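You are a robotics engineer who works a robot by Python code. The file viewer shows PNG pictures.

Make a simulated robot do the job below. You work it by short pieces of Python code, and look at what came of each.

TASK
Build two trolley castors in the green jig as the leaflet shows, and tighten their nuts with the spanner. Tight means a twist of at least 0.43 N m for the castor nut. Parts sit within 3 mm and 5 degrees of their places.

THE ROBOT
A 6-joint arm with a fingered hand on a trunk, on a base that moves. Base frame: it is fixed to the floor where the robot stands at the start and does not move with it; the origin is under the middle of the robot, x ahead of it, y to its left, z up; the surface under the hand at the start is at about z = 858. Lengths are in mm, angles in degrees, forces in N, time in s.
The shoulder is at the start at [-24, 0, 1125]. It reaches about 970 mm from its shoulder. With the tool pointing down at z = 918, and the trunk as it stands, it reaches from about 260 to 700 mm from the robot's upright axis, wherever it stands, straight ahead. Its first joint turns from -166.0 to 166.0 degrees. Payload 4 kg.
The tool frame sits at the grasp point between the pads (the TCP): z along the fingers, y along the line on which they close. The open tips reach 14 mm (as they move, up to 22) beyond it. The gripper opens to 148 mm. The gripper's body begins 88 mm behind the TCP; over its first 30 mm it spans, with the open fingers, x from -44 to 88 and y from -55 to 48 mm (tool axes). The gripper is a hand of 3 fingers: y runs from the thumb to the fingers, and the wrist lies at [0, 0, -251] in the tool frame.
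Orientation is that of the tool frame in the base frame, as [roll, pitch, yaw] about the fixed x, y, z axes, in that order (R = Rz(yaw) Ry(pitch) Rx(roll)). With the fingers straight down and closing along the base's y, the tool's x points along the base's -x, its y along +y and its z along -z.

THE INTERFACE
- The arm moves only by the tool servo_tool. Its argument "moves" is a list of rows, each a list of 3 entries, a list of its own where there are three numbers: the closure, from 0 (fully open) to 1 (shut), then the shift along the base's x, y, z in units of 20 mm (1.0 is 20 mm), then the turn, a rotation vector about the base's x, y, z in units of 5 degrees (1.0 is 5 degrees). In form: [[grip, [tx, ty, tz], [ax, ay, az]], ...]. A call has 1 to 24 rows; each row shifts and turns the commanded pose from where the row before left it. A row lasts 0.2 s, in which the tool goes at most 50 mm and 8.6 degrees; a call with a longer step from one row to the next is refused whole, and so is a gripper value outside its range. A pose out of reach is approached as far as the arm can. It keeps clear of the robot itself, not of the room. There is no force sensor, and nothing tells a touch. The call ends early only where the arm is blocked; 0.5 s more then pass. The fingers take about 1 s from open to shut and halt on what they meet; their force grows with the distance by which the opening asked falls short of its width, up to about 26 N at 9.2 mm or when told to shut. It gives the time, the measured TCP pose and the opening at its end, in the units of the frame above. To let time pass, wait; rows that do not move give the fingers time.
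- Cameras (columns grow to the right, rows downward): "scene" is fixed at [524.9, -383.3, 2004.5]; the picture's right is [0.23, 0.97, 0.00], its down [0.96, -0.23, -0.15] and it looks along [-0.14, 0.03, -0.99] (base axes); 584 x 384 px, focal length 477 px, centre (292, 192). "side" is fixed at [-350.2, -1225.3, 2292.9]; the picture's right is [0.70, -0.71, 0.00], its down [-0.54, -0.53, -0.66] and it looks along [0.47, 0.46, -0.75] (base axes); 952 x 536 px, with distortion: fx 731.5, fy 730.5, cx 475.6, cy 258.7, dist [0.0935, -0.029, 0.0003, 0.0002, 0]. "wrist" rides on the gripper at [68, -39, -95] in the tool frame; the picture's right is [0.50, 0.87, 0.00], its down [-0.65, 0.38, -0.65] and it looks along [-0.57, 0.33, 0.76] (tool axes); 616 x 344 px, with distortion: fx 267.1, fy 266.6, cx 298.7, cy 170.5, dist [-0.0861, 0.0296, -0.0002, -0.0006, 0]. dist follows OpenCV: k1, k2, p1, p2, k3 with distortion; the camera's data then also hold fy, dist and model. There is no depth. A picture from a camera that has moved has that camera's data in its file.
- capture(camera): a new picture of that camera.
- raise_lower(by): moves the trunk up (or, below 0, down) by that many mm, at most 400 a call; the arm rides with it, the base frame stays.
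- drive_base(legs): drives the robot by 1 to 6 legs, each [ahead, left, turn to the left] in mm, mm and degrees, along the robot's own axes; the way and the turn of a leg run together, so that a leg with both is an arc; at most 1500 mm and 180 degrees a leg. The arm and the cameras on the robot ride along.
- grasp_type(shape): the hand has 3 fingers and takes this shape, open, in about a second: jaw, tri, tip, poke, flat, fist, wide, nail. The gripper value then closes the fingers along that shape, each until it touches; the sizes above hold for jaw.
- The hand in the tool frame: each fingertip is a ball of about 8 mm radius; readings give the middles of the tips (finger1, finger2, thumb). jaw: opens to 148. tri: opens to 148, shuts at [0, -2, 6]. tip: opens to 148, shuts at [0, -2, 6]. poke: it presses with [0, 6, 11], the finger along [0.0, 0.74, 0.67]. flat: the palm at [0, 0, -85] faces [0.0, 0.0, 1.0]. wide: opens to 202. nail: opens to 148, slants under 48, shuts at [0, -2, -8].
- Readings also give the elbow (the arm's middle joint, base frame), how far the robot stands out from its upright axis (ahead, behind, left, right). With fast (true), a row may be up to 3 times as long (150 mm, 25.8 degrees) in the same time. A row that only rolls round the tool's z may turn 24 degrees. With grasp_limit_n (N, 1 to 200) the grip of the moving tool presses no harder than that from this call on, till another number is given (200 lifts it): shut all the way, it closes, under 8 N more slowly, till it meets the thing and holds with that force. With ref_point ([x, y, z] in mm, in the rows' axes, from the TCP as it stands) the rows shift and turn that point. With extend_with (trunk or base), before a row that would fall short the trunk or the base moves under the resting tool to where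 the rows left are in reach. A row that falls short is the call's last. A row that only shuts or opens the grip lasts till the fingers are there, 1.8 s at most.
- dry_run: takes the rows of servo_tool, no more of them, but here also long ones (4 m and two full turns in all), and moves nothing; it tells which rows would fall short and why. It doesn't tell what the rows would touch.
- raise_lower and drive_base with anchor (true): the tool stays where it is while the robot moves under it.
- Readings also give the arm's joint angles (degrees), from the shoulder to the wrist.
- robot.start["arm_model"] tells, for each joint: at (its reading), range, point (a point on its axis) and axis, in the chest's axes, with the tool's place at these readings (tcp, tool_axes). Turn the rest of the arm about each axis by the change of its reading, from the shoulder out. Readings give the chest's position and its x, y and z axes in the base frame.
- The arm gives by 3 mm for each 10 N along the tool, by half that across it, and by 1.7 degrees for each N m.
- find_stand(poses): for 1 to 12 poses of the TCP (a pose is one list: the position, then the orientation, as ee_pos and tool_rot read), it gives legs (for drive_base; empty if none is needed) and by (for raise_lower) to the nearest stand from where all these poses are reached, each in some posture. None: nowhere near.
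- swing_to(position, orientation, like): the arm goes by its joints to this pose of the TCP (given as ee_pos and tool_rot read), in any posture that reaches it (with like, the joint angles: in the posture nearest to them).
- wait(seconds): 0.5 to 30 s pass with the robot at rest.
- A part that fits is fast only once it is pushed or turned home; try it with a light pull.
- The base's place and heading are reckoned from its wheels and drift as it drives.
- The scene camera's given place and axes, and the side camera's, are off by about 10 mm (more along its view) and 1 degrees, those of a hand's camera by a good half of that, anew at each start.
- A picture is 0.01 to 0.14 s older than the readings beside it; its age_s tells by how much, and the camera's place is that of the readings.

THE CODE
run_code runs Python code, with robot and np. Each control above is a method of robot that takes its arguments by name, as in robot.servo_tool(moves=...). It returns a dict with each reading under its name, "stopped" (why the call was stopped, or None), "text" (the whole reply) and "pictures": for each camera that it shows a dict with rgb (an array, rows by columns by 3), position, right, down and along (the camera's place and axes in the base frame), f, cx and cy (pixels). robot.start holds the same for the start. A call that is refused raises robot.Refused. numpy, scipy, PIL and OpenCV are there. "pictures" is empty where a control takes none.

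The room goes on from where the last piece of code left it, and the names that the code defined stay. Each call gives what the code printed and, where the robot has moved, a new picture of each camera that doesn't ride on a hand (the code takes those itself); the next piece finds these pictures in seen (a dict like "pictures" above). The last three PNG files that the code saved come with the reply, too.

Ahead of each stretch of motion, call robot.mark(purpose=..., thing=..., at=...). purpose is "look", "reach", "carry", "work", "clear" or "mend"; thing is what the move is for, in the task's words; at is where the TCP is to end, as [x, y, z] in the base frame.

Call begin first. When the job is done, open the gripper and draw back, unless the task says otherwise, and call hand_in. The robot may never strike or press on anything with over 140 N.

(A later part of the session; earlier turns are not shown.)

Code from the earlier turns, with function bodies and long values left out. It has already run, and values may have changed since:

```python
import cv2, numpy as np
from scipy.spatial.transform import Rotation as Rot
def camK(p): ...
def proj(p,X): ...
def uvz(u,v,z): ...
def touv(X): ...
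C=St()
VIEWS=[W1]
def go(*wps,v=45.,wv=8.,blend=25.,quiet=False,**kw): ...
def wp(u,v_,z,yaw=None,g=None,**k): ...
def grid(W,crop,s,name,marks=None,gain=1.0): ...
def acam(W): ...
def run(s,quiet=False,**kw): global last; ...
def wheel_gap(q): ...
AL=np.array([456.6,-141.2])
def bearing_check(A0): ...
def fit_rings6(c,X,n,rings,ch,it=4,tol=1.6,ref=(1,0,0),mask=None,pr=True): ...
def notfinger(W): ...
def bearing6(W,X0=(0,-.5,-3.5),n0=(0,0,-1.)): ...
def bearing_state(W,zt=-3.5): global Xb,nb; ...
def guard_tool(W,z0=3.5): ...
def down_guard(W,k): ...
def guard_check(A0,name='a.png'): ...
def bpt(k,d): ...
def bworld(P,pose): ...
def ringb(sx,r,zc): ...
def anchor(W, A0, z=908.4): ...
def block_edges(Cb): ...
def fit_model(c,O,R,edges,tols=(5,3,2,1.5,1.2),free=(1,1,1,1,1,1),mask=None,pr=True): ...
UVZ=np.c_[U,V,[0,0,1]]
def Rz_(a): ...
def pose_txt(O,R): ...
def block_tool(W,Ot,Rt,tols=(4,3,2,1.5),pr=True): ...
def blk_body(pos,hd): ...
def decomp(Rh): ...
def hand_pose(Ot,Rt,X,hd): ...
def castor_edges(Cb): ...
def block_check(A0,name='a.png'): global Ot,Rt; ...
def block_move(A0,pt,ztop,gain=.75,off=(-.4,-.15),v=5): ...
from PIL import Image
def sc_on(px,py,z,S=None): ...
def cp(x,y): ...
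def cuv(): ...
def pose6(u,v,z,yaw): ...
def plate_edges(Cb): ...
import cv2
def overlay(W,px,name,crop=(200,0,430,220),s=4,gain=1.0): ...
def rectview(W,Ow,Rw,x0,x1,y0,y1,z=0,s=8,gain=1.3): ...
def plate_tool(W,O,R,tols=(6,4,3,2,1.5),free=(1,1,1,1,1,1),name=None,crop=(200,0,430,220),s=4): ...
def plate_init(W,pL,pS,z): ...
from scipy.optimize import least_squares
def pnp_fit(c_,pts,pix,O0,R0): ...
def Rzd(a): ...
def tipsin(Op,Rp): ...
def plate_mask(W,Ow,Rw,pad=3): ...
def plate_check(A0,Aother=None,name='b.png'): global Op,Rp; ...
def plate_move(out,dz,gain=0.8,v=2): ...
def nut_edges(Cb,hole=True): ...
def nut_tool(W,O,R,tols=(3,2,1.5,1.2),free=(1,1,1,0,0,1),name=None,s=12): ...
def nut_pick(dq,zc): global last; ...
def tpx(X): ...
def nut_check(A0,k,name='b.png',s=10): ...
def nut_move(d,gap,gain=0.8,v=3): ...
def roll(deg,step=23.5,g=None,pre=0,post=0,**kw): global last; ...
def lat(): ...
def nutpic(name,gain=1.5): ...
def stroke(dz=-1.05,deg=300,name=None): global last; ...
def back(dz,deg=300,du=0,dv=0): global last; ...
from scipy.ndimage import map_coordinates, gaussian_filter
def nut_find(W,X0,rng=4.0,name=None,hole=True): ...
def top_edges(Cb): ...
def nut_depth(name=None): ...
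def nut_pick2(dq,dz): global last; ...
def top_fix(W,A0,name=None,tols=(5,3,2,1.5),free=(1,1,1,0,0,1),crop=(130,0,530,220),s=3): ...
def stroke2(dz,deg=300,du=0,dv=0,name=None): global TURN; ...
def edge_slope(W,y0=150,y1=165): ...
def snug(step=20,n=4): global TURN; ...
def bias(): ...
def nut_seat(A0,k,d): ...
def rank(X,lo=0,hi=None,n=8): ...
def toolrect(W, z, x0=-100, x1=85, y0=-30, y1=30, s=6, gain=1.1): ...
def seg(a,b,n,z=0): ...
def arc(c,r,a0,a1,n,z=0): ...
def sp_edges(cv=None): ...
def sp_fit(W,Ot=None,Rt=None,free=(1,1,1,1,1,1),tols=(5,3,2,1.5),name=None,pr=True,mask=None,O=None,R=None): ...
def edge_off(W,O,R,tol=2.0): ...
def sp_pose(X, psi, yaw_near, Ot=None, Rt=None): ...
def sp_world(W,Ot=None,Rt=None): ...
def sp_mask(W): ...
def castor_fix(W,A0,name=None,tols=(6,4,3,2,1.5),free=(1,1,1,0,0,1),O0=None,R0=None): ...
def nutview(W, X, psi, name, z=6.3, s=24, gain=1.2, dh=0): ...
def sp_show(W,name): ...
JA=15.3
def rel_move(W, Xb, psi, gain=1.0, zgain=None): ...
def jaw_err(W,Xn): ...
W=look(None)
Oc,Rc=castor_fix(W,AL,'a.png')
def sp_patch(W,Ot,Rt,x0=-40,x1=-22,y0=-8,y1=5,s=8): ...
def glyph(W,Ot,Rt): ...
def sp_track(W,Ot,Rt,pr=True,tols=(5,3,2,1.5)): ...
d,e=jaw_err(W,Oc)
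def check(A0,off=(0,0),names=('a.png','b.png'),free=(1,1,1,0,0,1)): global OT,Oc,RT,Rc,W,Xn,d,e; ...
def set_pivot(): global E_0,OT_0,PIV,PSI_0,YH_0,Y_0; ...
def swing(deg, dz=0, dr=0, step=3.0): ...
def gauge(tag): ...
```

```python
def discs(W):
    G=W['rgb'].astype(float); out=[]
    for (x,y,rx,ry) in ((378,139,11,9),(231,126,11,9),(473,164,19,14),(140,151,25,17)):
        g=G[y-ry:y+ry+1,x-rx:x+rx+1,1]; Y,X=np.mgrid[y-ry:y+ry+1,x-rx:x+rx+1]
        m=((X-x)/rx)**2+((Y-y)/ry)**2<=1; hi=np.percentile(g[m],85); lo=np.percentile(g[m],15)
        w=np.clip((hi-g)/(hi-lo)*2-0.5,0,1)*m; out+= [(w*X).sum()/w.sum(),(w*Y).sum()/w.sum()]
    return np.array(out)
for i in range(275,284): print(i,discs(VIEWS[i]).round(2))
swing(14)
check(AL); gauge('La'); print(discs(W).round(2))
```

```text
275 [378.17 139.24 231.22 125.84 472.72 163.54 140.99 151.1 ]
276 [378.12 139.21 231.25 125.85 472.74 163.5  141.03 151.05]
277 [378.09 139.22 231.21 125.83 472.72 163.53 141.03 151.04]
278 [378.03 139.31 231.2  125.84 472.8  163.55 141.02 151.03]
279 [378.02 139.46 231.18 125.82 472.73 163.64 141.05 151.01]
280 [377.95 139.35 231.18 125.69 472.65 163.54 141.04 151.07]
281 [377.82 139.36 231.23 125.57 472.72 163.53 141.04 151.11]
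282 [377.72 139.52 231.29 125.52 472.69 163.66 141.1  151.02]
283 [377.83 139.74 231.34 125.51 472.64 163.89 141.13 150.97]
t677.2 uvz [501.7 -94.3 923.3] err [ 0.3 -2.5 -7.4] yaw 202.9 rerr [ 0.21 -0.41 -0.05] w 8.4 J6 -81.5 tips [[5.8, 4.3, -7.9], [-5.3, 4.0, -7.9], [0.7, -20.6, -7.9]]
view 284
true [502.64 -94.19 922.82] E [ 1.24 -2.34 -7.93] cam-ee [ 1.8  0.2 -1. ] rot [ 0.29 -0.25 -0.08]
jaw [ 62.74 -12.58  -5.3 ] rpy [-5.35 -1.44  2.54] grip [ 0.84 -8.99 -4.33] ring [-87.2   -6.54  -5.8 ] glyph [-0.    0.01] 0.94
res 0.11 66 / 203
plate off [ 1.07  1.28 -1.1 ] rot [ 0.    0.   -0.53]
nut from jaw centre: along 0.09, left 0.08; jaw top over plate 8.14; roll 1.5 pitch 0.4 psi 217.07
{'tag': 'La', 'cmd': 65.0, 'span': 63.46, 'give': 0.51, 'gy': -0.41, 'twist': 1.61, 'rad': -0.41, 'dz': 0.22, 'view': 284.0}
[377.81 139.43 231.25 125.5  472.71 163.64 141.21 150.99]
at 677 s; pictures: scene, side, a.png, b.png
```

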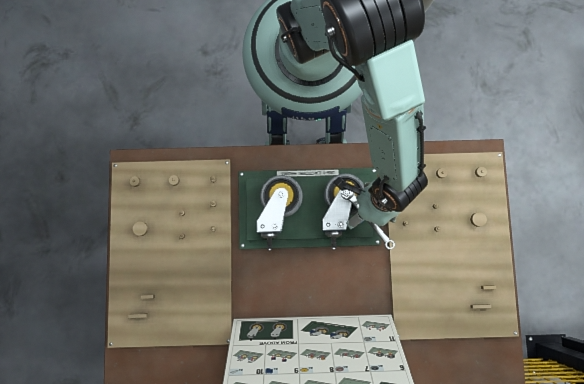

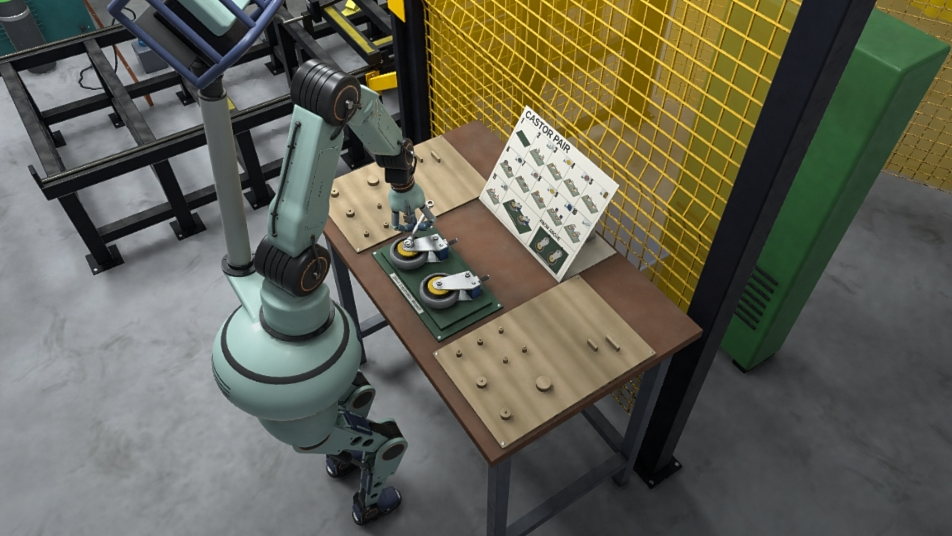

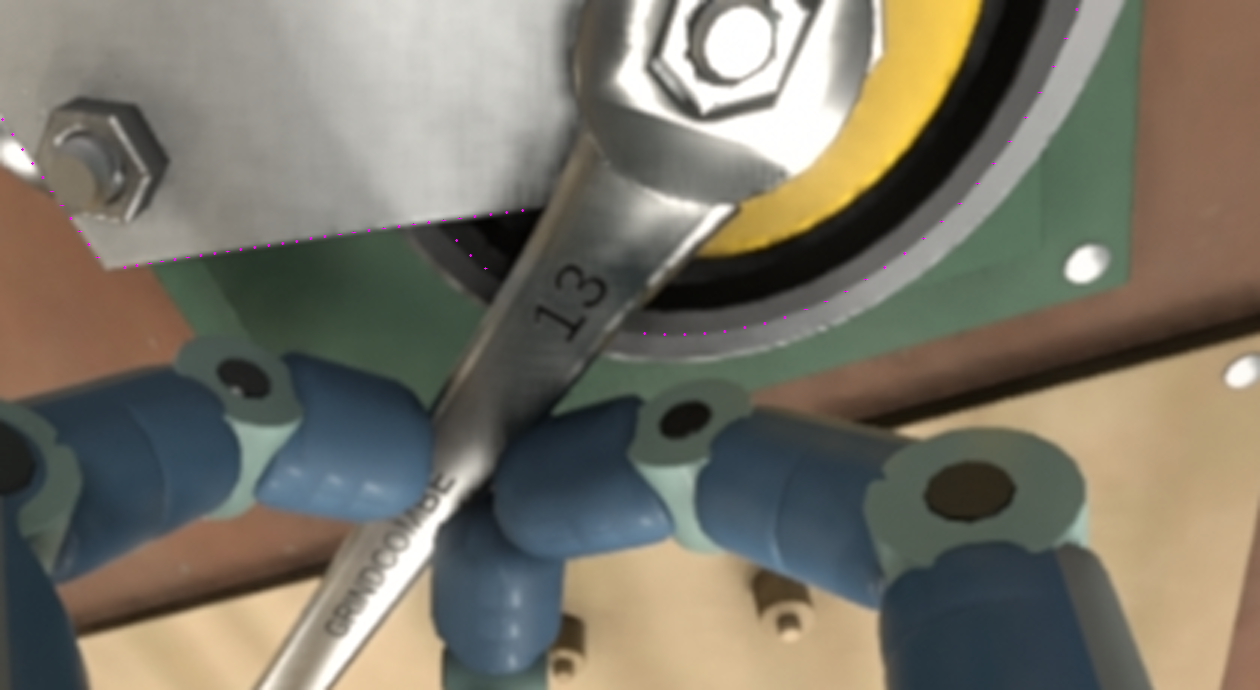

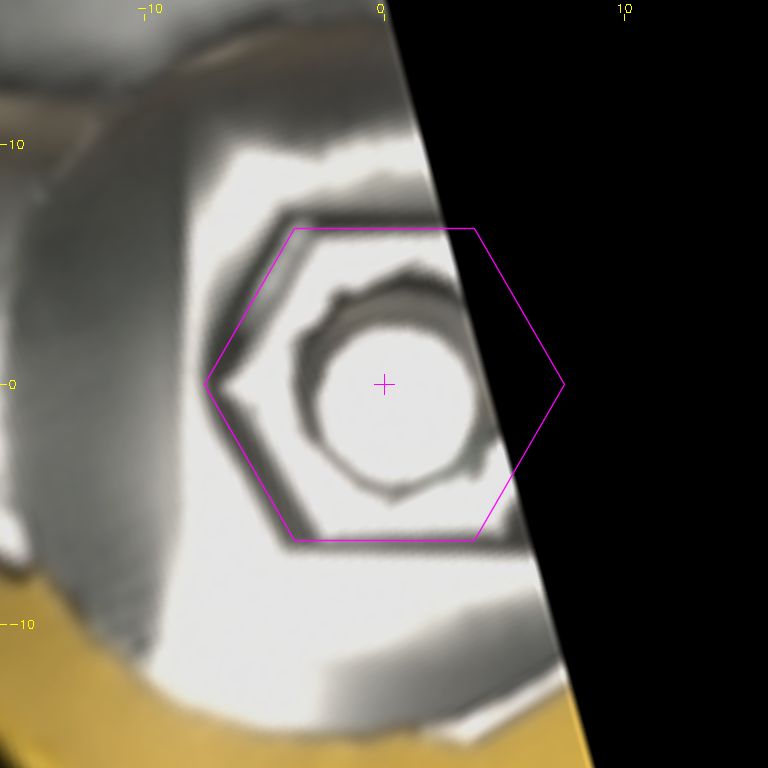

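```python
def wheel_only(Cb):
    P,T=top_edges(Cb); k=P[:,2]<-1; return P[k],T[k]
def plate_only(Cb):
    P,T=top_edges(Cb); k=P[:,2]>-1; return P[k],T[k]
def mkmask(W):
    nf=notfinger(W); sm=sp_mask(W)
    return lambda px:sm(px)&(nf(px)|(np.asarray(px)[...,1]<110))&~((np.asarray(px)[...,1]>117)&(np.abs(np.asarray(px)[...,0]-314)>40)&(np.asarray(px)[...,1]<190))&((np.asarray(px)[...,1]<190)|(np.abs(np.asarray(px)[...,0]-314)<140))
for i in range(275,285):
    Wv=VIEWS[i]; c_,p_,R_=acam(Wv)
    O,R,_=fit_model(c_,uvz(AL[0]+.5,AL[1]+1.2,920.2),UVZ,wheel_only,(6,4,3,2,1.5),(1,1,1,0,0,0),mask=mkmask(Wv),pr=False)
    O2,R2,_=fit_model(c_,O,UVZ,plate_only,(6,4,3,2,1.5),(0,1,0,0,0,1),mask=mkmask(Wv),pr=False)
    print(i,'wheel',(touv(O)-np.r_[AL,920.2]).round(2),'plate',touv(O2-O).round(2),Rot.from_matrix(UVZ.T@R2).as_euler('xyz',degrees=True)[2].round(2),'tcp z %.2f'%touv(p_)[2])
ims=[]
for i in (280,282,283,284):
    im,f=rectview(VIEWS[i],uvz(AL[0],AL[1],858),UVZ,-70,130,-20,110,z=0,s=3.2,gain=1.1); ims.append(im)
Image.fromarray(np.vstack([np.hstack(ims[:2]),np.hstack(ims[2:])])).save('a.png')
```

```text
275 wheel [-0.12  1.01  0.36] plate [-0.06  0.28  0.  ] -0.25 tcp z 938.02
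276 wheel [0.61 1.73 0.25] plate [-0.06  0.29  0.  ] -0.26 tcp z 927.92
277 wheel [ 0.37  1.21 -0.16] plate [-0.06  0.28  0.  ] -0.28 tcp z 927.24
278 wheel [ 0.51  1.58 -0.15] plate [-0.07  0.32  0.  ] -0.72 tcp z 924.67
279 wheel [0.72 1.06 0.22] plate [-0.04  0.19  0.  ] 0.03 tcp z 921.40
280 wheel [0.72 1.22 0.14] plate [-0.03  0.14  0.  ] -0.32 tcp z 921.00
281 wheel [1.11 0.44 0.39] plate [-0.04  0.2   0.  ] 0.05 tcp z 920.99
282 wheel [1.29 0.81 0.42] plate [-0.08  0.37  0.  ] -0.47 tcp z 920.53
283 wheel [0.76 0.97 0.06] plate [-0.09  0.41  0.  ] -0.6 tcp z 922.57
284 wheel [1.37 0.41 0.41] plate [-0.08  0.38  0.  ] -0.6 tcp z 922.82
at 677 s; pictures: a.png
```

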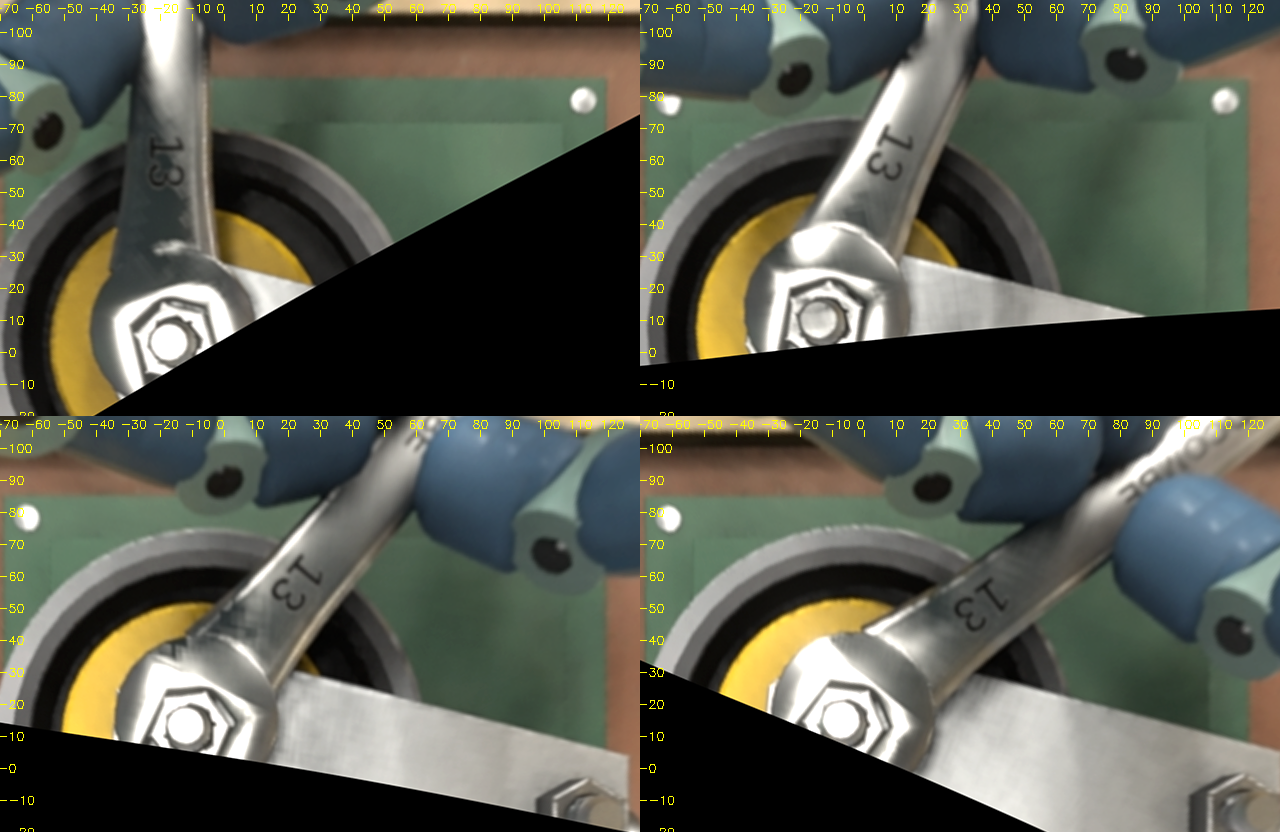

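```python
def castor_fix(W,A0,name=None,free=None):
    c_,p_,R_=acam(W); mk=mkmask(W)
    O,R,px=fit_model(c_,uvz(A0[0]+.5,A0[1]+1,920.3),UVZ,wheel_only,(6,4,3,2,1.5),(1,1,1,0,0,0),mask=mk,pr=False)
    print('wheel off',(touv(O)-np.r_[A0,920.2]).round(2))
    if name:
        px=proj(c_,O+top_edges(touv(np.array(c_['position'])-O))[0]@UVZ.T)
        ok=(px[:,0]>0)&(px[:,0]<615)&(px[:,1]>0)&(px[:,1]<343); px=px[ok]
        overlay(W,[px[mk(px)]],name,(100,0,570,260),2.7)
    return O,R
swing(11)
check(AL); gauge('La'); print(discs(W).round(2))
```

```text
t678.4 uvz [ 511.1 -103.7  923.8] err [ 1.8 -2.2 -6.9] yaw 191.9 rerr [-0.08 -0.21  0.04] w 8.1 J6 -72.6 tips [[5.8, 4.3, -7.9], [-5.3, 4.0, -7.9], [0.7, -20.6, -7.9]]
view 285
true [ 511.18 -103.5   923.21] E [ 1.88 -2.04 -7.54] cam-ee [ 0.1  0.4 -1.2] rot [-0.15 -0.13 -0.08]
jaw [ 62.79 -12.54  -5.01] rpy [-6.67 -1.11  2.51] grip [ 0.89 -8.99 -4.41] ring [-87.15  -6.67  -6.35] glyph [-0.02  0.04] 0.92
wheel off [1.86 0.28 1.46]
nut from jaw centre: along 0.71, left 1.06; jaw top over plate 6.08; roll 0.4 pitch 0.4 psi 206.08
{'tag': 'La', 'cmd': 76.0, 'span': 74.45, 'give': 0.32, 'gy': -0.41, 'twist': 1.58, 'rad': 0.2, 'dz': 0.61, 'view': 285.0}
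[377.74 139.44 231.2  125.47 472.59 163.48 141.26 150.88]
at 678 s; pictures: scene, side, a.png, b.png
```

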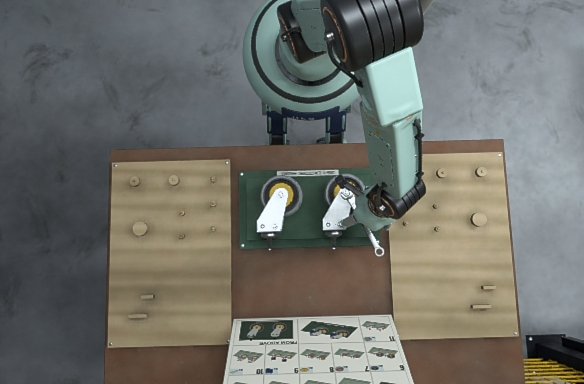

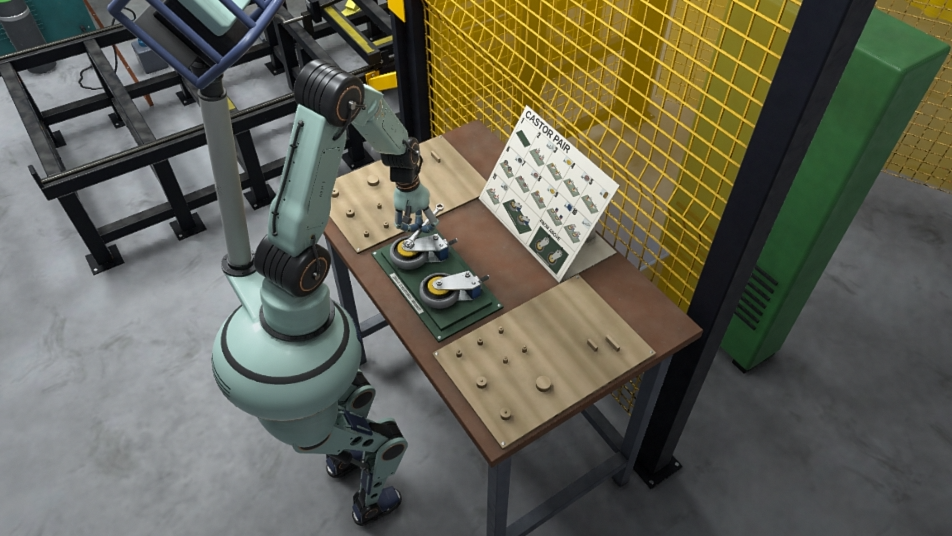

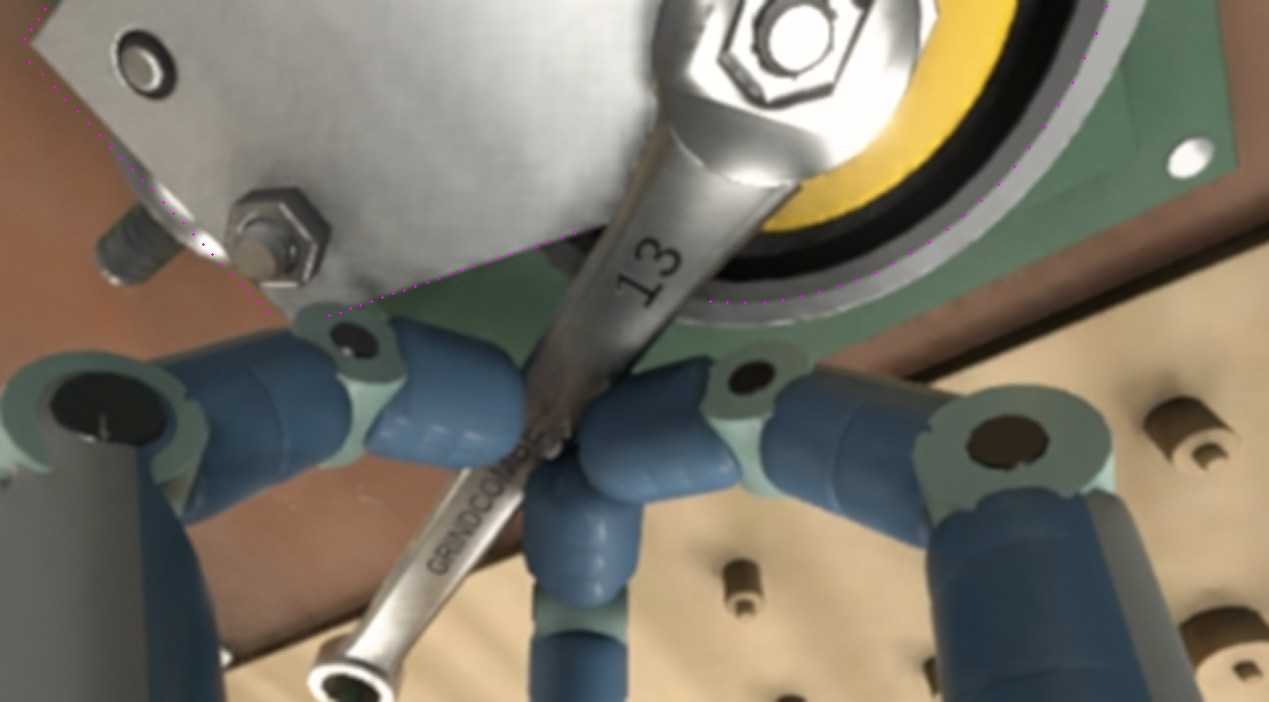

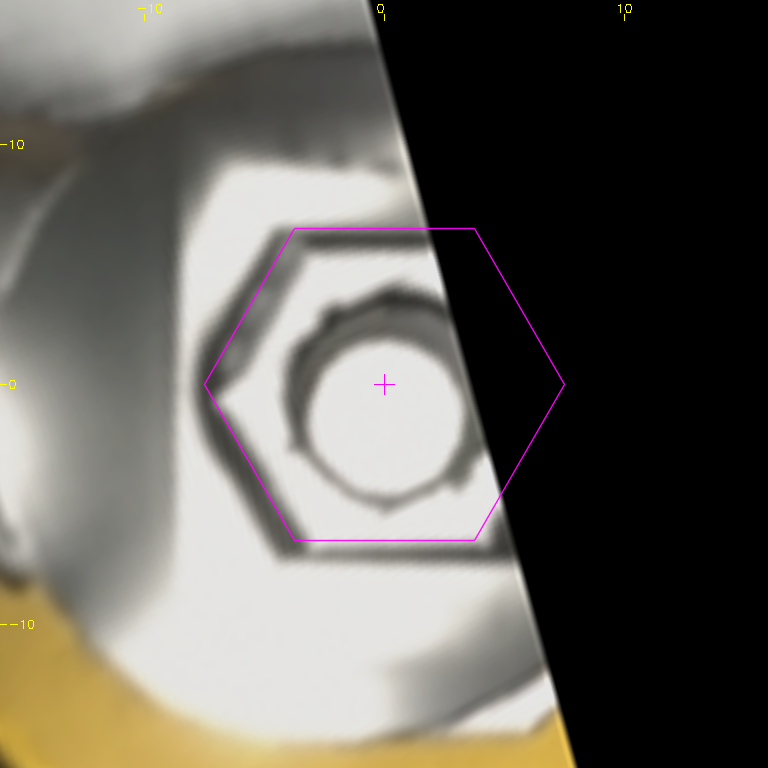

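```python
swing(-1.5)
q=cuv()
go(wp(*(q+[0,0,3.5]),C.yaw,1.0,v=1.5))
check(AL); gauge('La off')
```

```text
t678.9 uvz [ 509.  -102.6  922.6] err [ 0.6 -2.5 -8.1] yaw 193.4 rerr [-0.12 -0.12 -0.16] w 8.1 J6 -73.5 tips [[5.8, 4.3, -7.9], [-5.3, 4.0, -7.9], [0.7, -20.6, -7.9]]
t679.8 uvz [ 509.4 -103.2  926.6] err [ 1.1 -3.2 -7.6] yaw 193.4 rerr [-0.12 -0.12 -0.06] w 8.1 J6 -74.4 tips [[5.8, 4.3, -7.9], [-5.3, 4.0, -7.9], [0.7, -20.6, -7.9]]
view 286
true [ 510.06 -102.47  926.15] E [ 1.72 -2.41 -8.1 ] cam-ee [ 1.3  1.5 -0.9] rot [-0.19 -0.05 -0.19]
jaw [ 62.73 -11.98  -6.07] rpy [-6.55 -2.02  1.96] grip [ 0.81 -9.02 -4.48] ring [-87.26  -7.54  -5.02] glyph [0.02 0.03] 0.92
wheel off [ 0.52  0.48 -0.17]
nut from jaw centre: along 1.49, left 0.61; jaw top over plate 11.74; roll 0.5 pitch -0.5 psi 206.81
{'tag': 'La off', 'cmd': 74.5, 'span': 73.72, 'give': 0.11, 'gy': -0.44, 'twist': 1.03, 'rad': -0.13, 'dz': 0.05, 'view': 286.0}
at 680 s; pictures: scene, side, a.png, b.png
```

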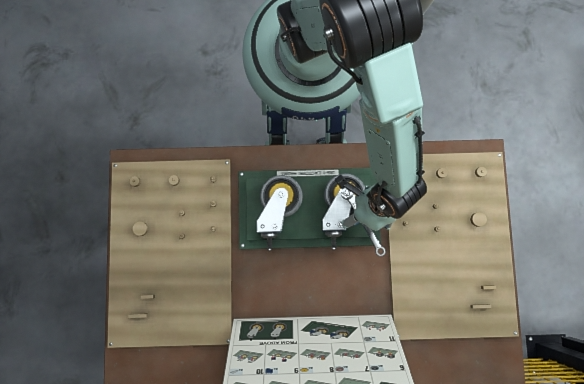

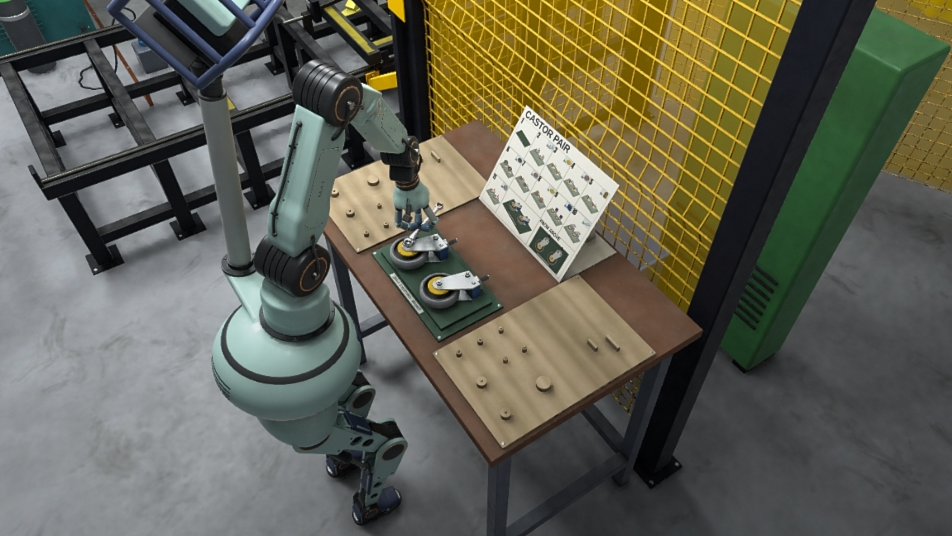

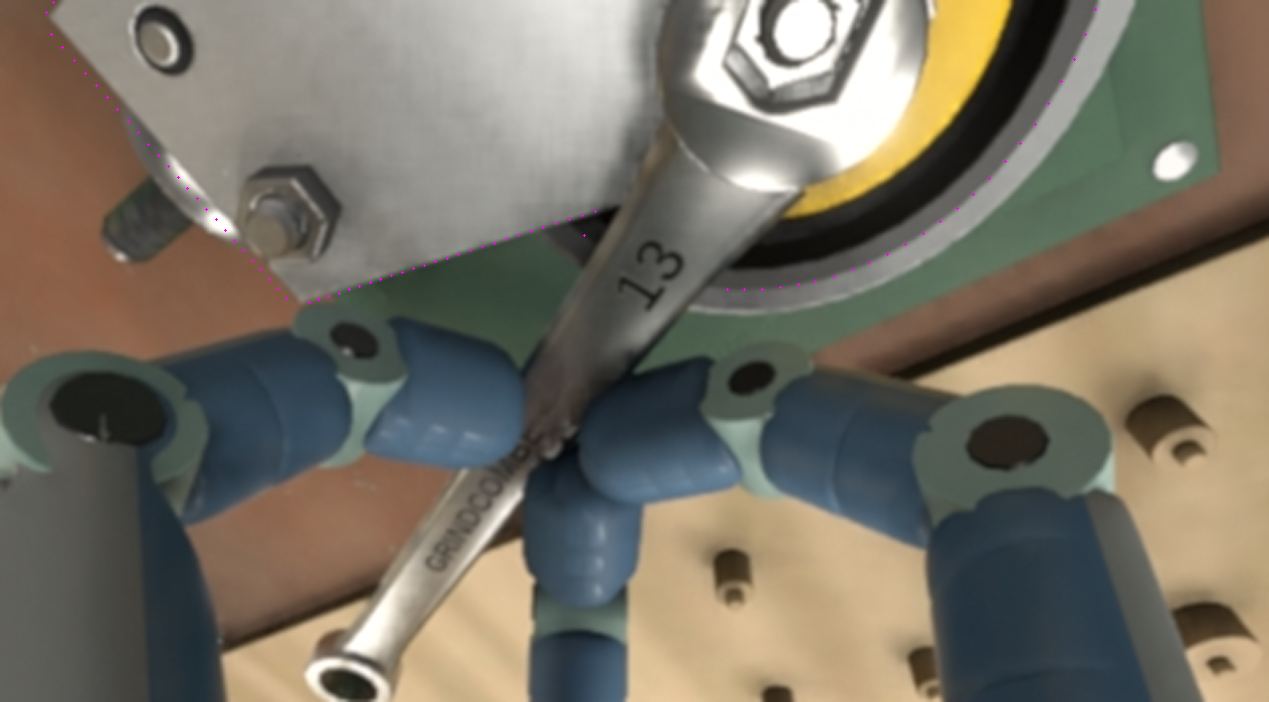

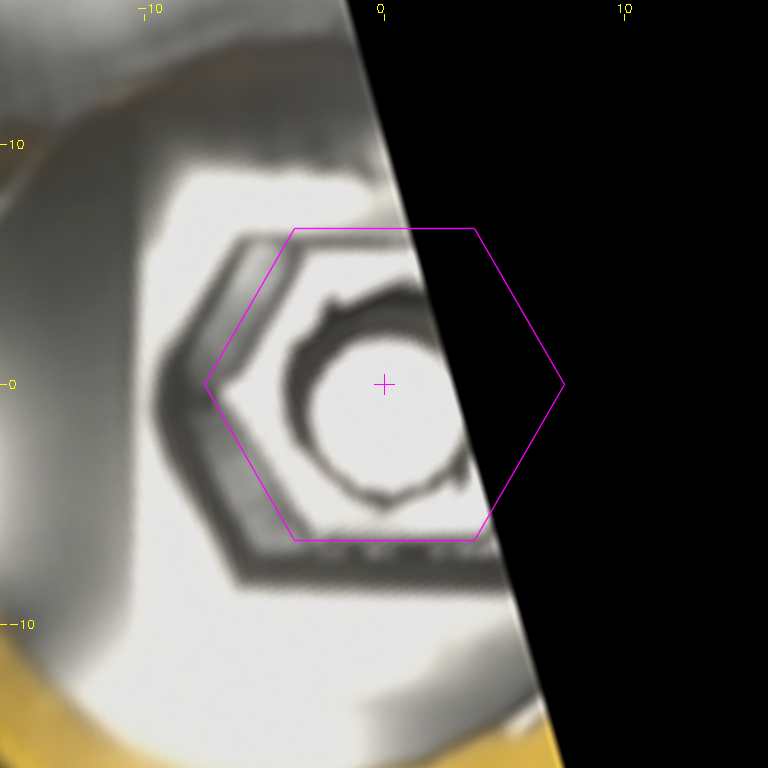

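```python
grid(VIEWS[285],(0,0,616,344),2,'a.png'); grid(VIEWS[286],(0,0,616,344),2,'b.png')
im,f=rectview(VIEWS[283],uvz(AL[0],AL[1],858),UVZ,-90,200,-30,200,z=0,s=4,gain=1.1); Image.fromarray(im).save('c.png')
for i in (283,284,285,286):
    Wv=VIEWS[i]; c_,p_,R_=acam(Wv)
    O,R,_=fit_model(c_,uvz(AL[0]+.5,AL[1]+1.2,920.2),UVZ,top_edges,(6,4,3,2,1.5),(1,1,1,1,1,1),mask=mkmask(Wv),pr=True)
    print(i,(touv(O)-np.r_[AL,920.2]).round(2),Rot.from_matrix(UVZ.T@R).as_euler('xyz',degrees=True).round(2))
```

```text
res 0.09 68 / 203
283 [ 1.79  1.32 -0.43] [-0.33  2.14 -0.04]
res 0.08 69 / 203
284 [ 2.41  0.75 -0.23] [0.05 1.99 0.04]
res 0.12 69 / 203
285 [ 1.65  1.86 -0.56] [-0.76  0.21 -0.88]
res 0.09 72 / 203
286 [ 1.22  1.17 -1.33] [-0.1   1.51 -0.12]
at 680 s; pictures: a.png, b.png, c.png
```

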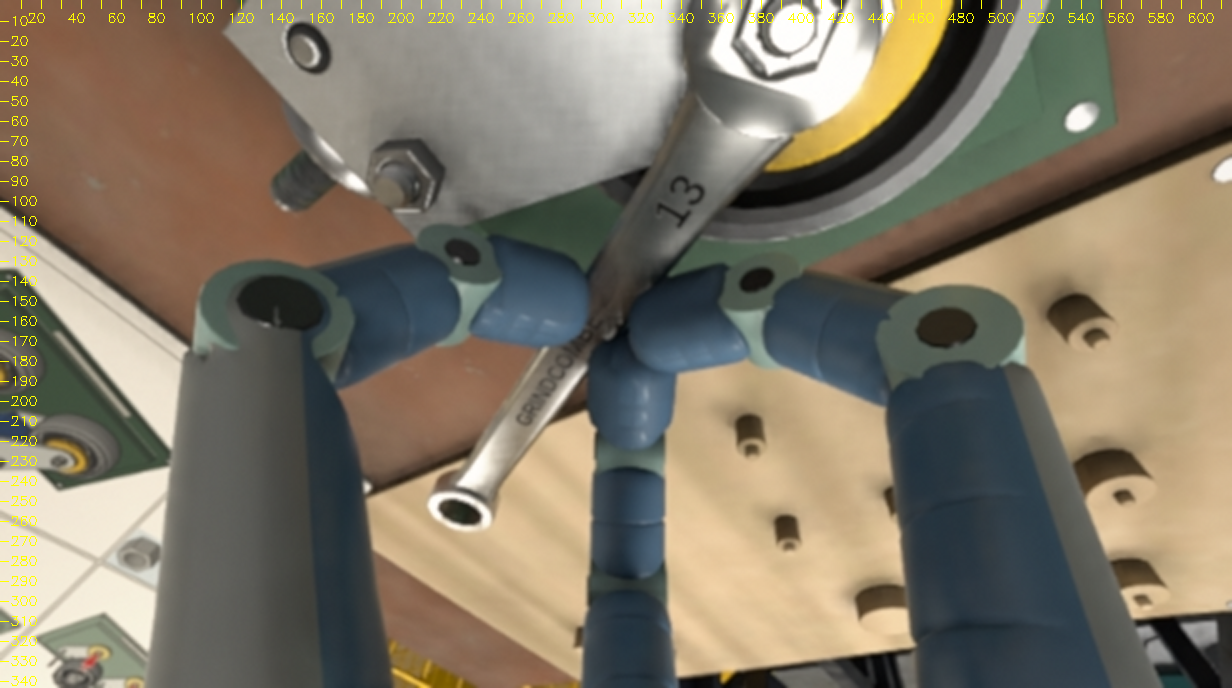

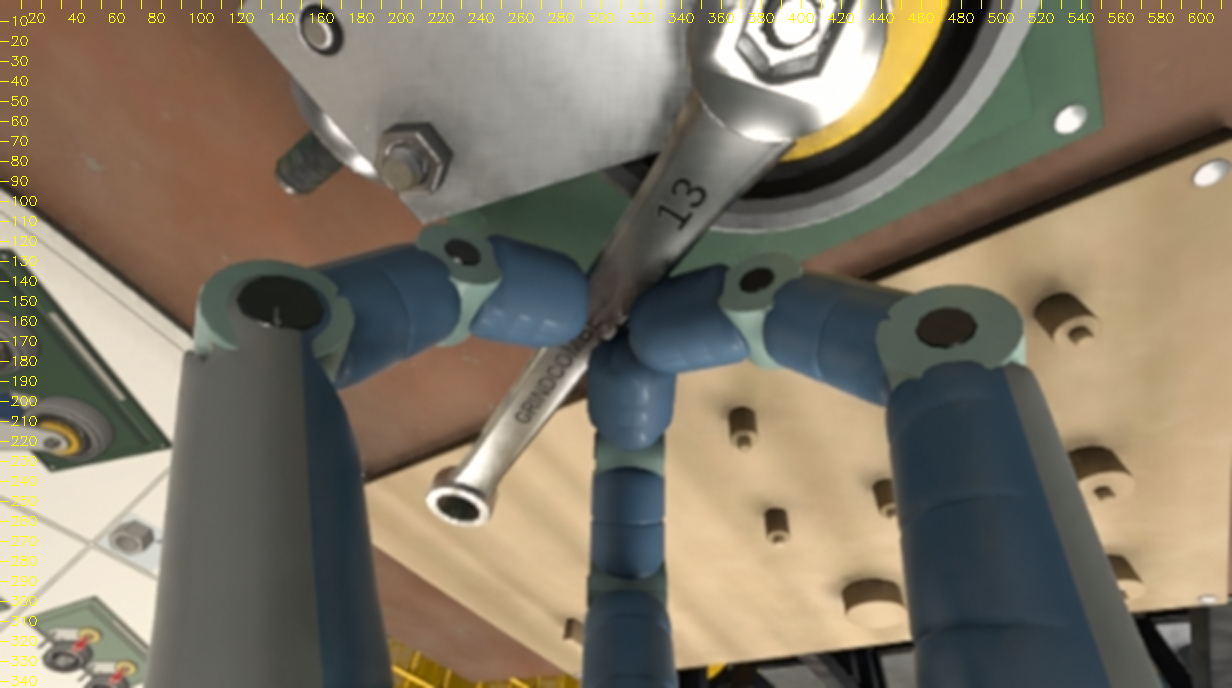

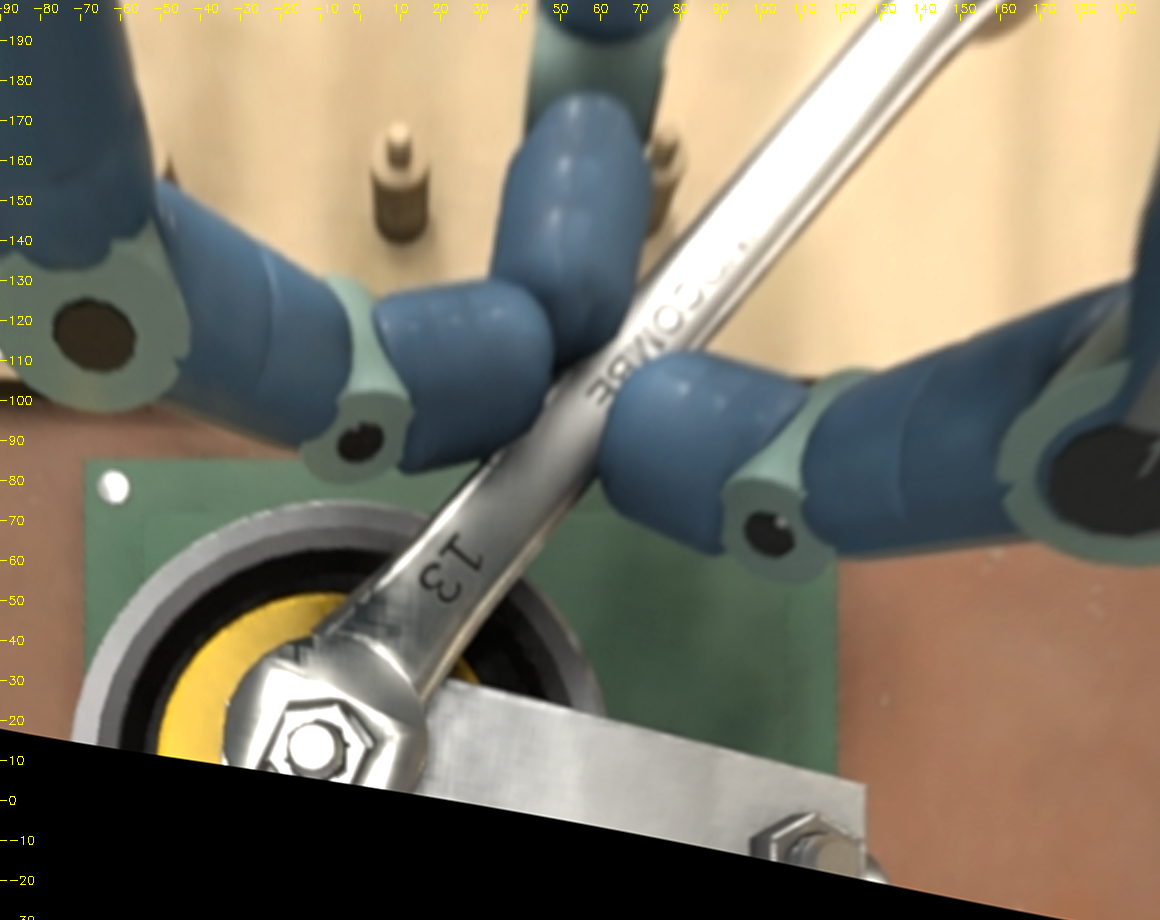

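```python
def onplane(c,px,P0,n):
    K,dd,Rc_,Cc=camK(c); u_=cv2.undistortPoints(np.array(px,float).reshape(-1,1,2),K,dd).reshape(-1,2)
    D=np.c_[u_,np.ones(len(u_))]@Rc_; s=((P0-Cc)@n)/(D@n); return Cc+D*s[:,None]
ZN=np.array([0,0,1.]); LEAF=(uvz(739,0,855),uvz(-1,0,0.637)/np.hypot(1,.637))
def track_pts(Wa,Wb,feats,h=7,sr=6):
    ca,_,_=acam(Wa); cb,_,_=acam(Wb); Ga=Wa['rgb'].astype(np.float32).mean(2); Gb=Wb['rgb'].astype(np.float32).mean(2); out=[]
    for (x,y,z) in feats:
        pl=LEAF if z is None else (np.array([0,0,z]),ZN)
        st_=0.25; g=np.arange(-h-sr,h+sr+.01,st_); X,Y=np.meshgrid(x+g,y+g); P=onplane(ca,np.c_[X.ravel(),Y.ravel()],*pl); q=proj(cb,P)
        B=map_coordinates(Gb,q.T[::-1],order=3,mode='nearest').reshape(X.shape).astype(np.float32); A=map_coordinates(Ga,[Y,X],order=3,mode='nearest').astype(np.float32); k=int(sr/st_)
        m=cv2.matchTemplate(B,A[k:-k,k:-k],cv2.TM_CCOEFF_NORMED); j,i=np.unravel_index(m.argmax(),m.shape)
        sub=lambda a,b,c:(a-c)/(2*(a-2*b+c))
        di=sub(*m[j,i-1:i+2]) if 0<i<m.shape[1]-1 else 0; dj=sub(*m[j-1:j+2,i]) if 0<j<m.shape[0]-1 else 0
        P0=onplane(ca,[(x,y)],*pl)[0]; qb=proj(cb,onplane(ca,[(x+(i+di-k)*st_,y+(j+dj-k)*st_)],*pl)[0]); out.append((P0,qb,m.max()))
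    return np.array([o[0] for o in out]),np.array([o[1] for o in out]),np.array([o[2] for o in out])
def rigid_fit(c,P,Q,c0,w=None):
    def mk(x): return c0+x[:3]+(P-c0)@Rot.from_rotvec(x[3:],degrees=True).as_matrix().T
    r=least_squares(lambda x:(proj(c,mk(x))-Q).ravel(),np.zeros(6),loss='soft_l1',f_scale=.3); return r.x,r.fun.reshape(-1,2)
stat=[(540,58,859),(554,60,858),(548,168,876),(375,224,876),(394,270,876),(562,248,876),(573,300,876),(69,277,None),(78,228,None),(29,240,None),(30,228,None),(40,334,None),(40,85,850),(440,318,858)]
cas=[(152,25,920),(195,95,930),(218,87,924),(205,74,922),(143,98,896),(395,15,931),(183,93,912)]
Wa,Wb=VIEWS[285],VIEWS[286]; cb=acam(Wb)[0]; c0=uvz(*AL,920)
P,Q,sc=track_pts(Wa,Wb,stat); ok=sc>0.9; x,res=rigid_fit(cb,P[ok],Q[ok],c0); print(sc.round(2)); print('static',touv(x[:3]).round(2),touv(x[3:]).round(2),np.abs(res).max(1).round(2))
P2,Q2,sc2=track_pts(Wa,Wb,cas); print(sc2.round(2))
pred=proj(cb,c0+x[:3]+(P2-c0)@Rot.from_rotvec(x[3:],degrees=True).as_matrix().T); print((Q2-pred).round(2))
x2,res2=rigid_fit(cb,P2,Q2,c0); print('castor',touv(x2[:3]-x[:3]).round(2),touv(x2[3:]-x[3:]).round(2),np.abs(res2).max(1).round(2))
```

```text
[1.   0.99 0.99 0.98 0.99 0.99 0.38 0.99 0.98 1.   1.   0.99 0.99 0.99]
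static [-1.17 -0.14 -1.14] [-0.04  0.11  0.05] [0.1  0.15 0.12 0.   0.13 0.12 0.04 0.08 0.08 0.02 0.04 0.06 0.34]
[1.   0.84 0.97 0.98 0.96 0.97 0.99]
[[ 0.47 -0.05]
 [ 0.77  0.9 ]
 [ 0.36 -0.22]
 [ 0.84  0.02]
 [ 0.26 -0.08]
 [ 0.42  0.24]
 [ 0.88  0.04]]
castor [-0.12  0.12 -0.23] [-0.31  0.03  0.03] [0.25 0.79 0.3  0.21 0.07 0.05 0.37]
at 680 s; pictures: none, as the robot has not moved
```

```python
NOFF={'La':np.array([-0.45,-0.15])}
def restroke(W,Xnut,psi_new,along=2.3,left=0.55,top=13.5,lift=None):
    # lift, turn back about the nut, end hovering over the flats
    q0=cuv(); y0=C.yaw; t0=C.t.copy(); c_,p_,R_=acam(W)
    Xb=Xnut+UVZ@Rzd(psi_new+JA)@np.array([-along,-left,top])
    p,y,t=sp_pose(touv(Xb),psi_new,C.yaw+60); yy,tt=decomp(R_); yy=C.yaw+(yy-C.yaw+180)%360-180
    q1=cuv()+p-touv(p_); y1=y+(C.yaw-yy); t1=t
    piv=cuv()+touv(Xnut-p_); s=[]
    zl=q1[2]+0.5
    nl=int(np.ceil((zl-q0[2])/2.5))
    for k in range(1,nl+1): s.append(np.r_[uvz(q0[0],q0[1],q0[2]+(zl-q0[2])*k/nl),y0,1.0,t0])
    n=int(np.ceil(abs(y1-y0)/7.0)); r0=q0-piv; r1=Rzd(y0-y1)@(q1-piv); tb=Rzd(y0-y1)[:2,:2]@t1
    for k in range(1,n+1):
        f=k/n; Rr=Rzd((y1-y0)*f); q=piv+Rr@(r0*(1-f)+r1*f); q[2]=zl*(1-f)+q1[2]*f
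        s.append(np.r_[uvz(*q),y0+(y1-y0)*f,1.0,Rr[:2,:2]@(t0*(1-f)+tb*f)])
    robot.mark(purpose='work',thing='spanner, next stroke',at=list(uvz(*p)))
    run(np.array(s))
restroke(W,Oc+UVZ@np.r_[NOFF['La'],0],266.5)
check(AL,NOFF['La'])
```

```text
t682.5 uvz [448.6 -75.  926.9] err [ 0.1 -2.4 -9.8] yaw 253.1 rerr [ 0.17 -0.22 -0.03] w 8.4 J6 -132.7 tips [[5.8, 4.3, -7.9], [-5.3, 4.0, -7.9], [0.7, -20.6, -7.9]]
view 287
true [448.82 -74.84 926.77] E [ 0.33 -2.24 -9.92] cam-ee [ 0.5  0.4 -0.3] rot [ 0.1  -0.21  0.  ]
jaw [ 62.35 -12.09  -5.78] rpy [-6.35 -2.43  2.31] grip [ 0.47 -8.76 -3.74] ring [-87.6   -6.71  -3.66] glyph [ 0.02 -0.05] 0.87
wheel off [1.13 0.87 0.  ]
nut from jaw centre: along 2.80, left 2.09; jaw top over plate 11.17; roll 0.4 pitch -0.4 psi 266.99
at 682 s; pictures: scene, side, a.png, b.png
```

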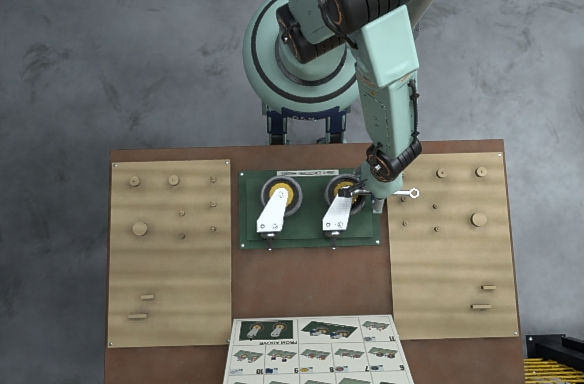

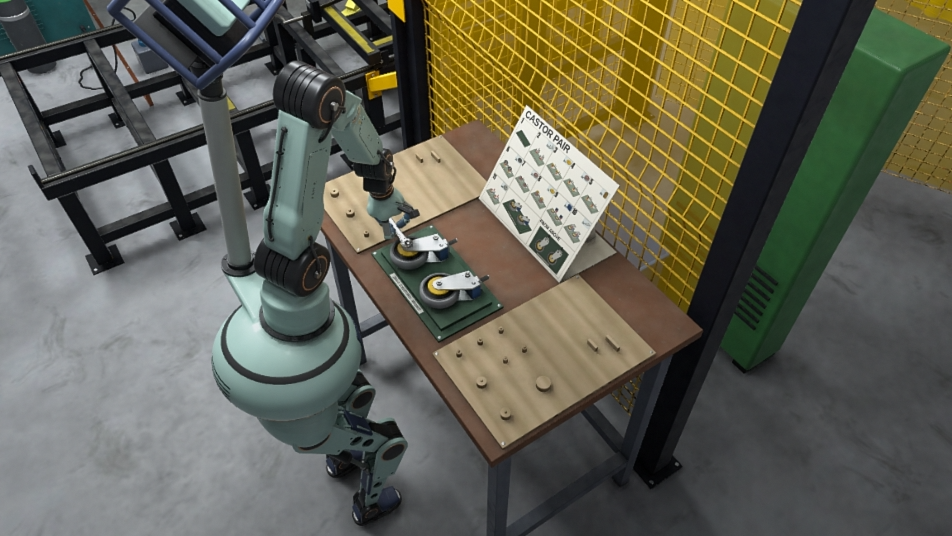

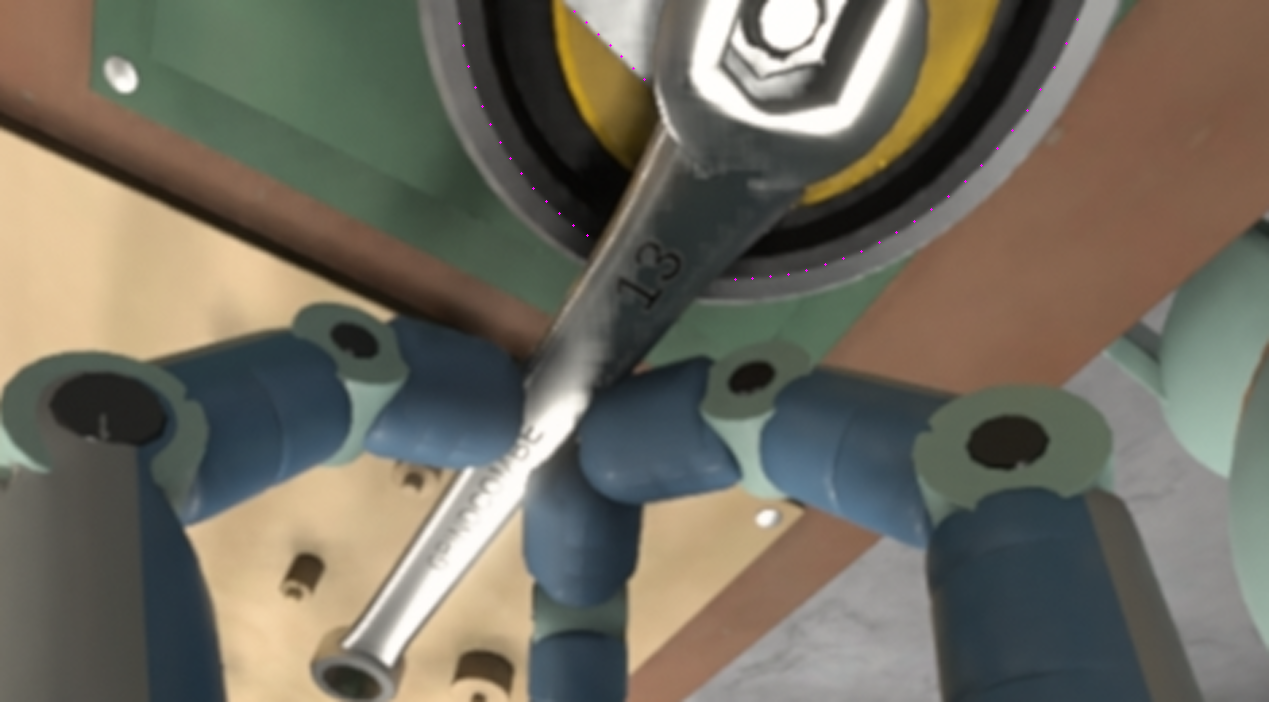

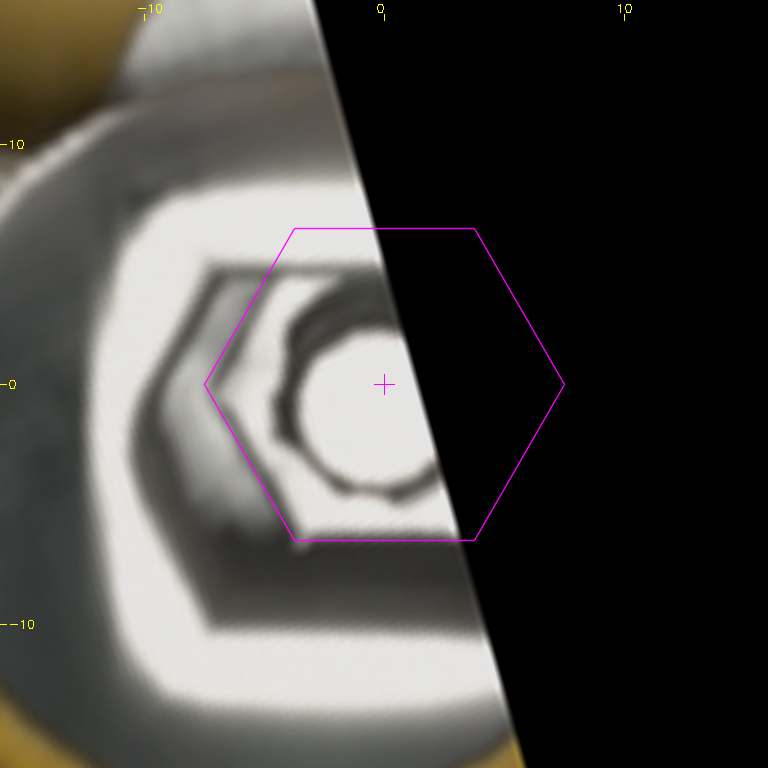

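```python
dd=Rzd(e[2]+JA)@np.array([0.4,1.45,0.3])
q=cuv()+dd
go(wp(*q,C.yaw,1.0,v=2,b=0),wp(*(q+[0,0,-3.2]),C.yaw,1.0,v=1.1))
check(AL,NOFF['La'])
```

```text
t683.5 uvz [450.  -75.3 925. ] err [-0.  -2.7 -8.8] yaw 253.1 rerr [ 0.28 -0.13 -0.12] w 8.4 J6 -133.0 tips [[5.8, 4.3, -7.9], [-5.3, 4.0, -7.9], [0.7, -20.6, -7.9]]
view 288
true [450.67 -74.79 925.35] E [ 0.68 -2.11 -8.43] cam-ee [1.4 1.1 0.7] rot [ 0.25 -0.27 -0.14]
jaw [ 62.35 -11.81  -4.98] rpy [-6.79 -1.87  2.1 ] grip [ 0.44 -8.7  -3.56] ring [-87.63  -7.01  -4.33] glyph [-0.   -0.04] 0.86
wheel off [1.17 1.55 0.42]
nut from jaw centre: along 1.90, left 0.80; jaw top over plate 8.35; roll 0.0 pitch 0.4 psi 266.70
at 684 s; pictures: scene, side, a.png, b.png
```

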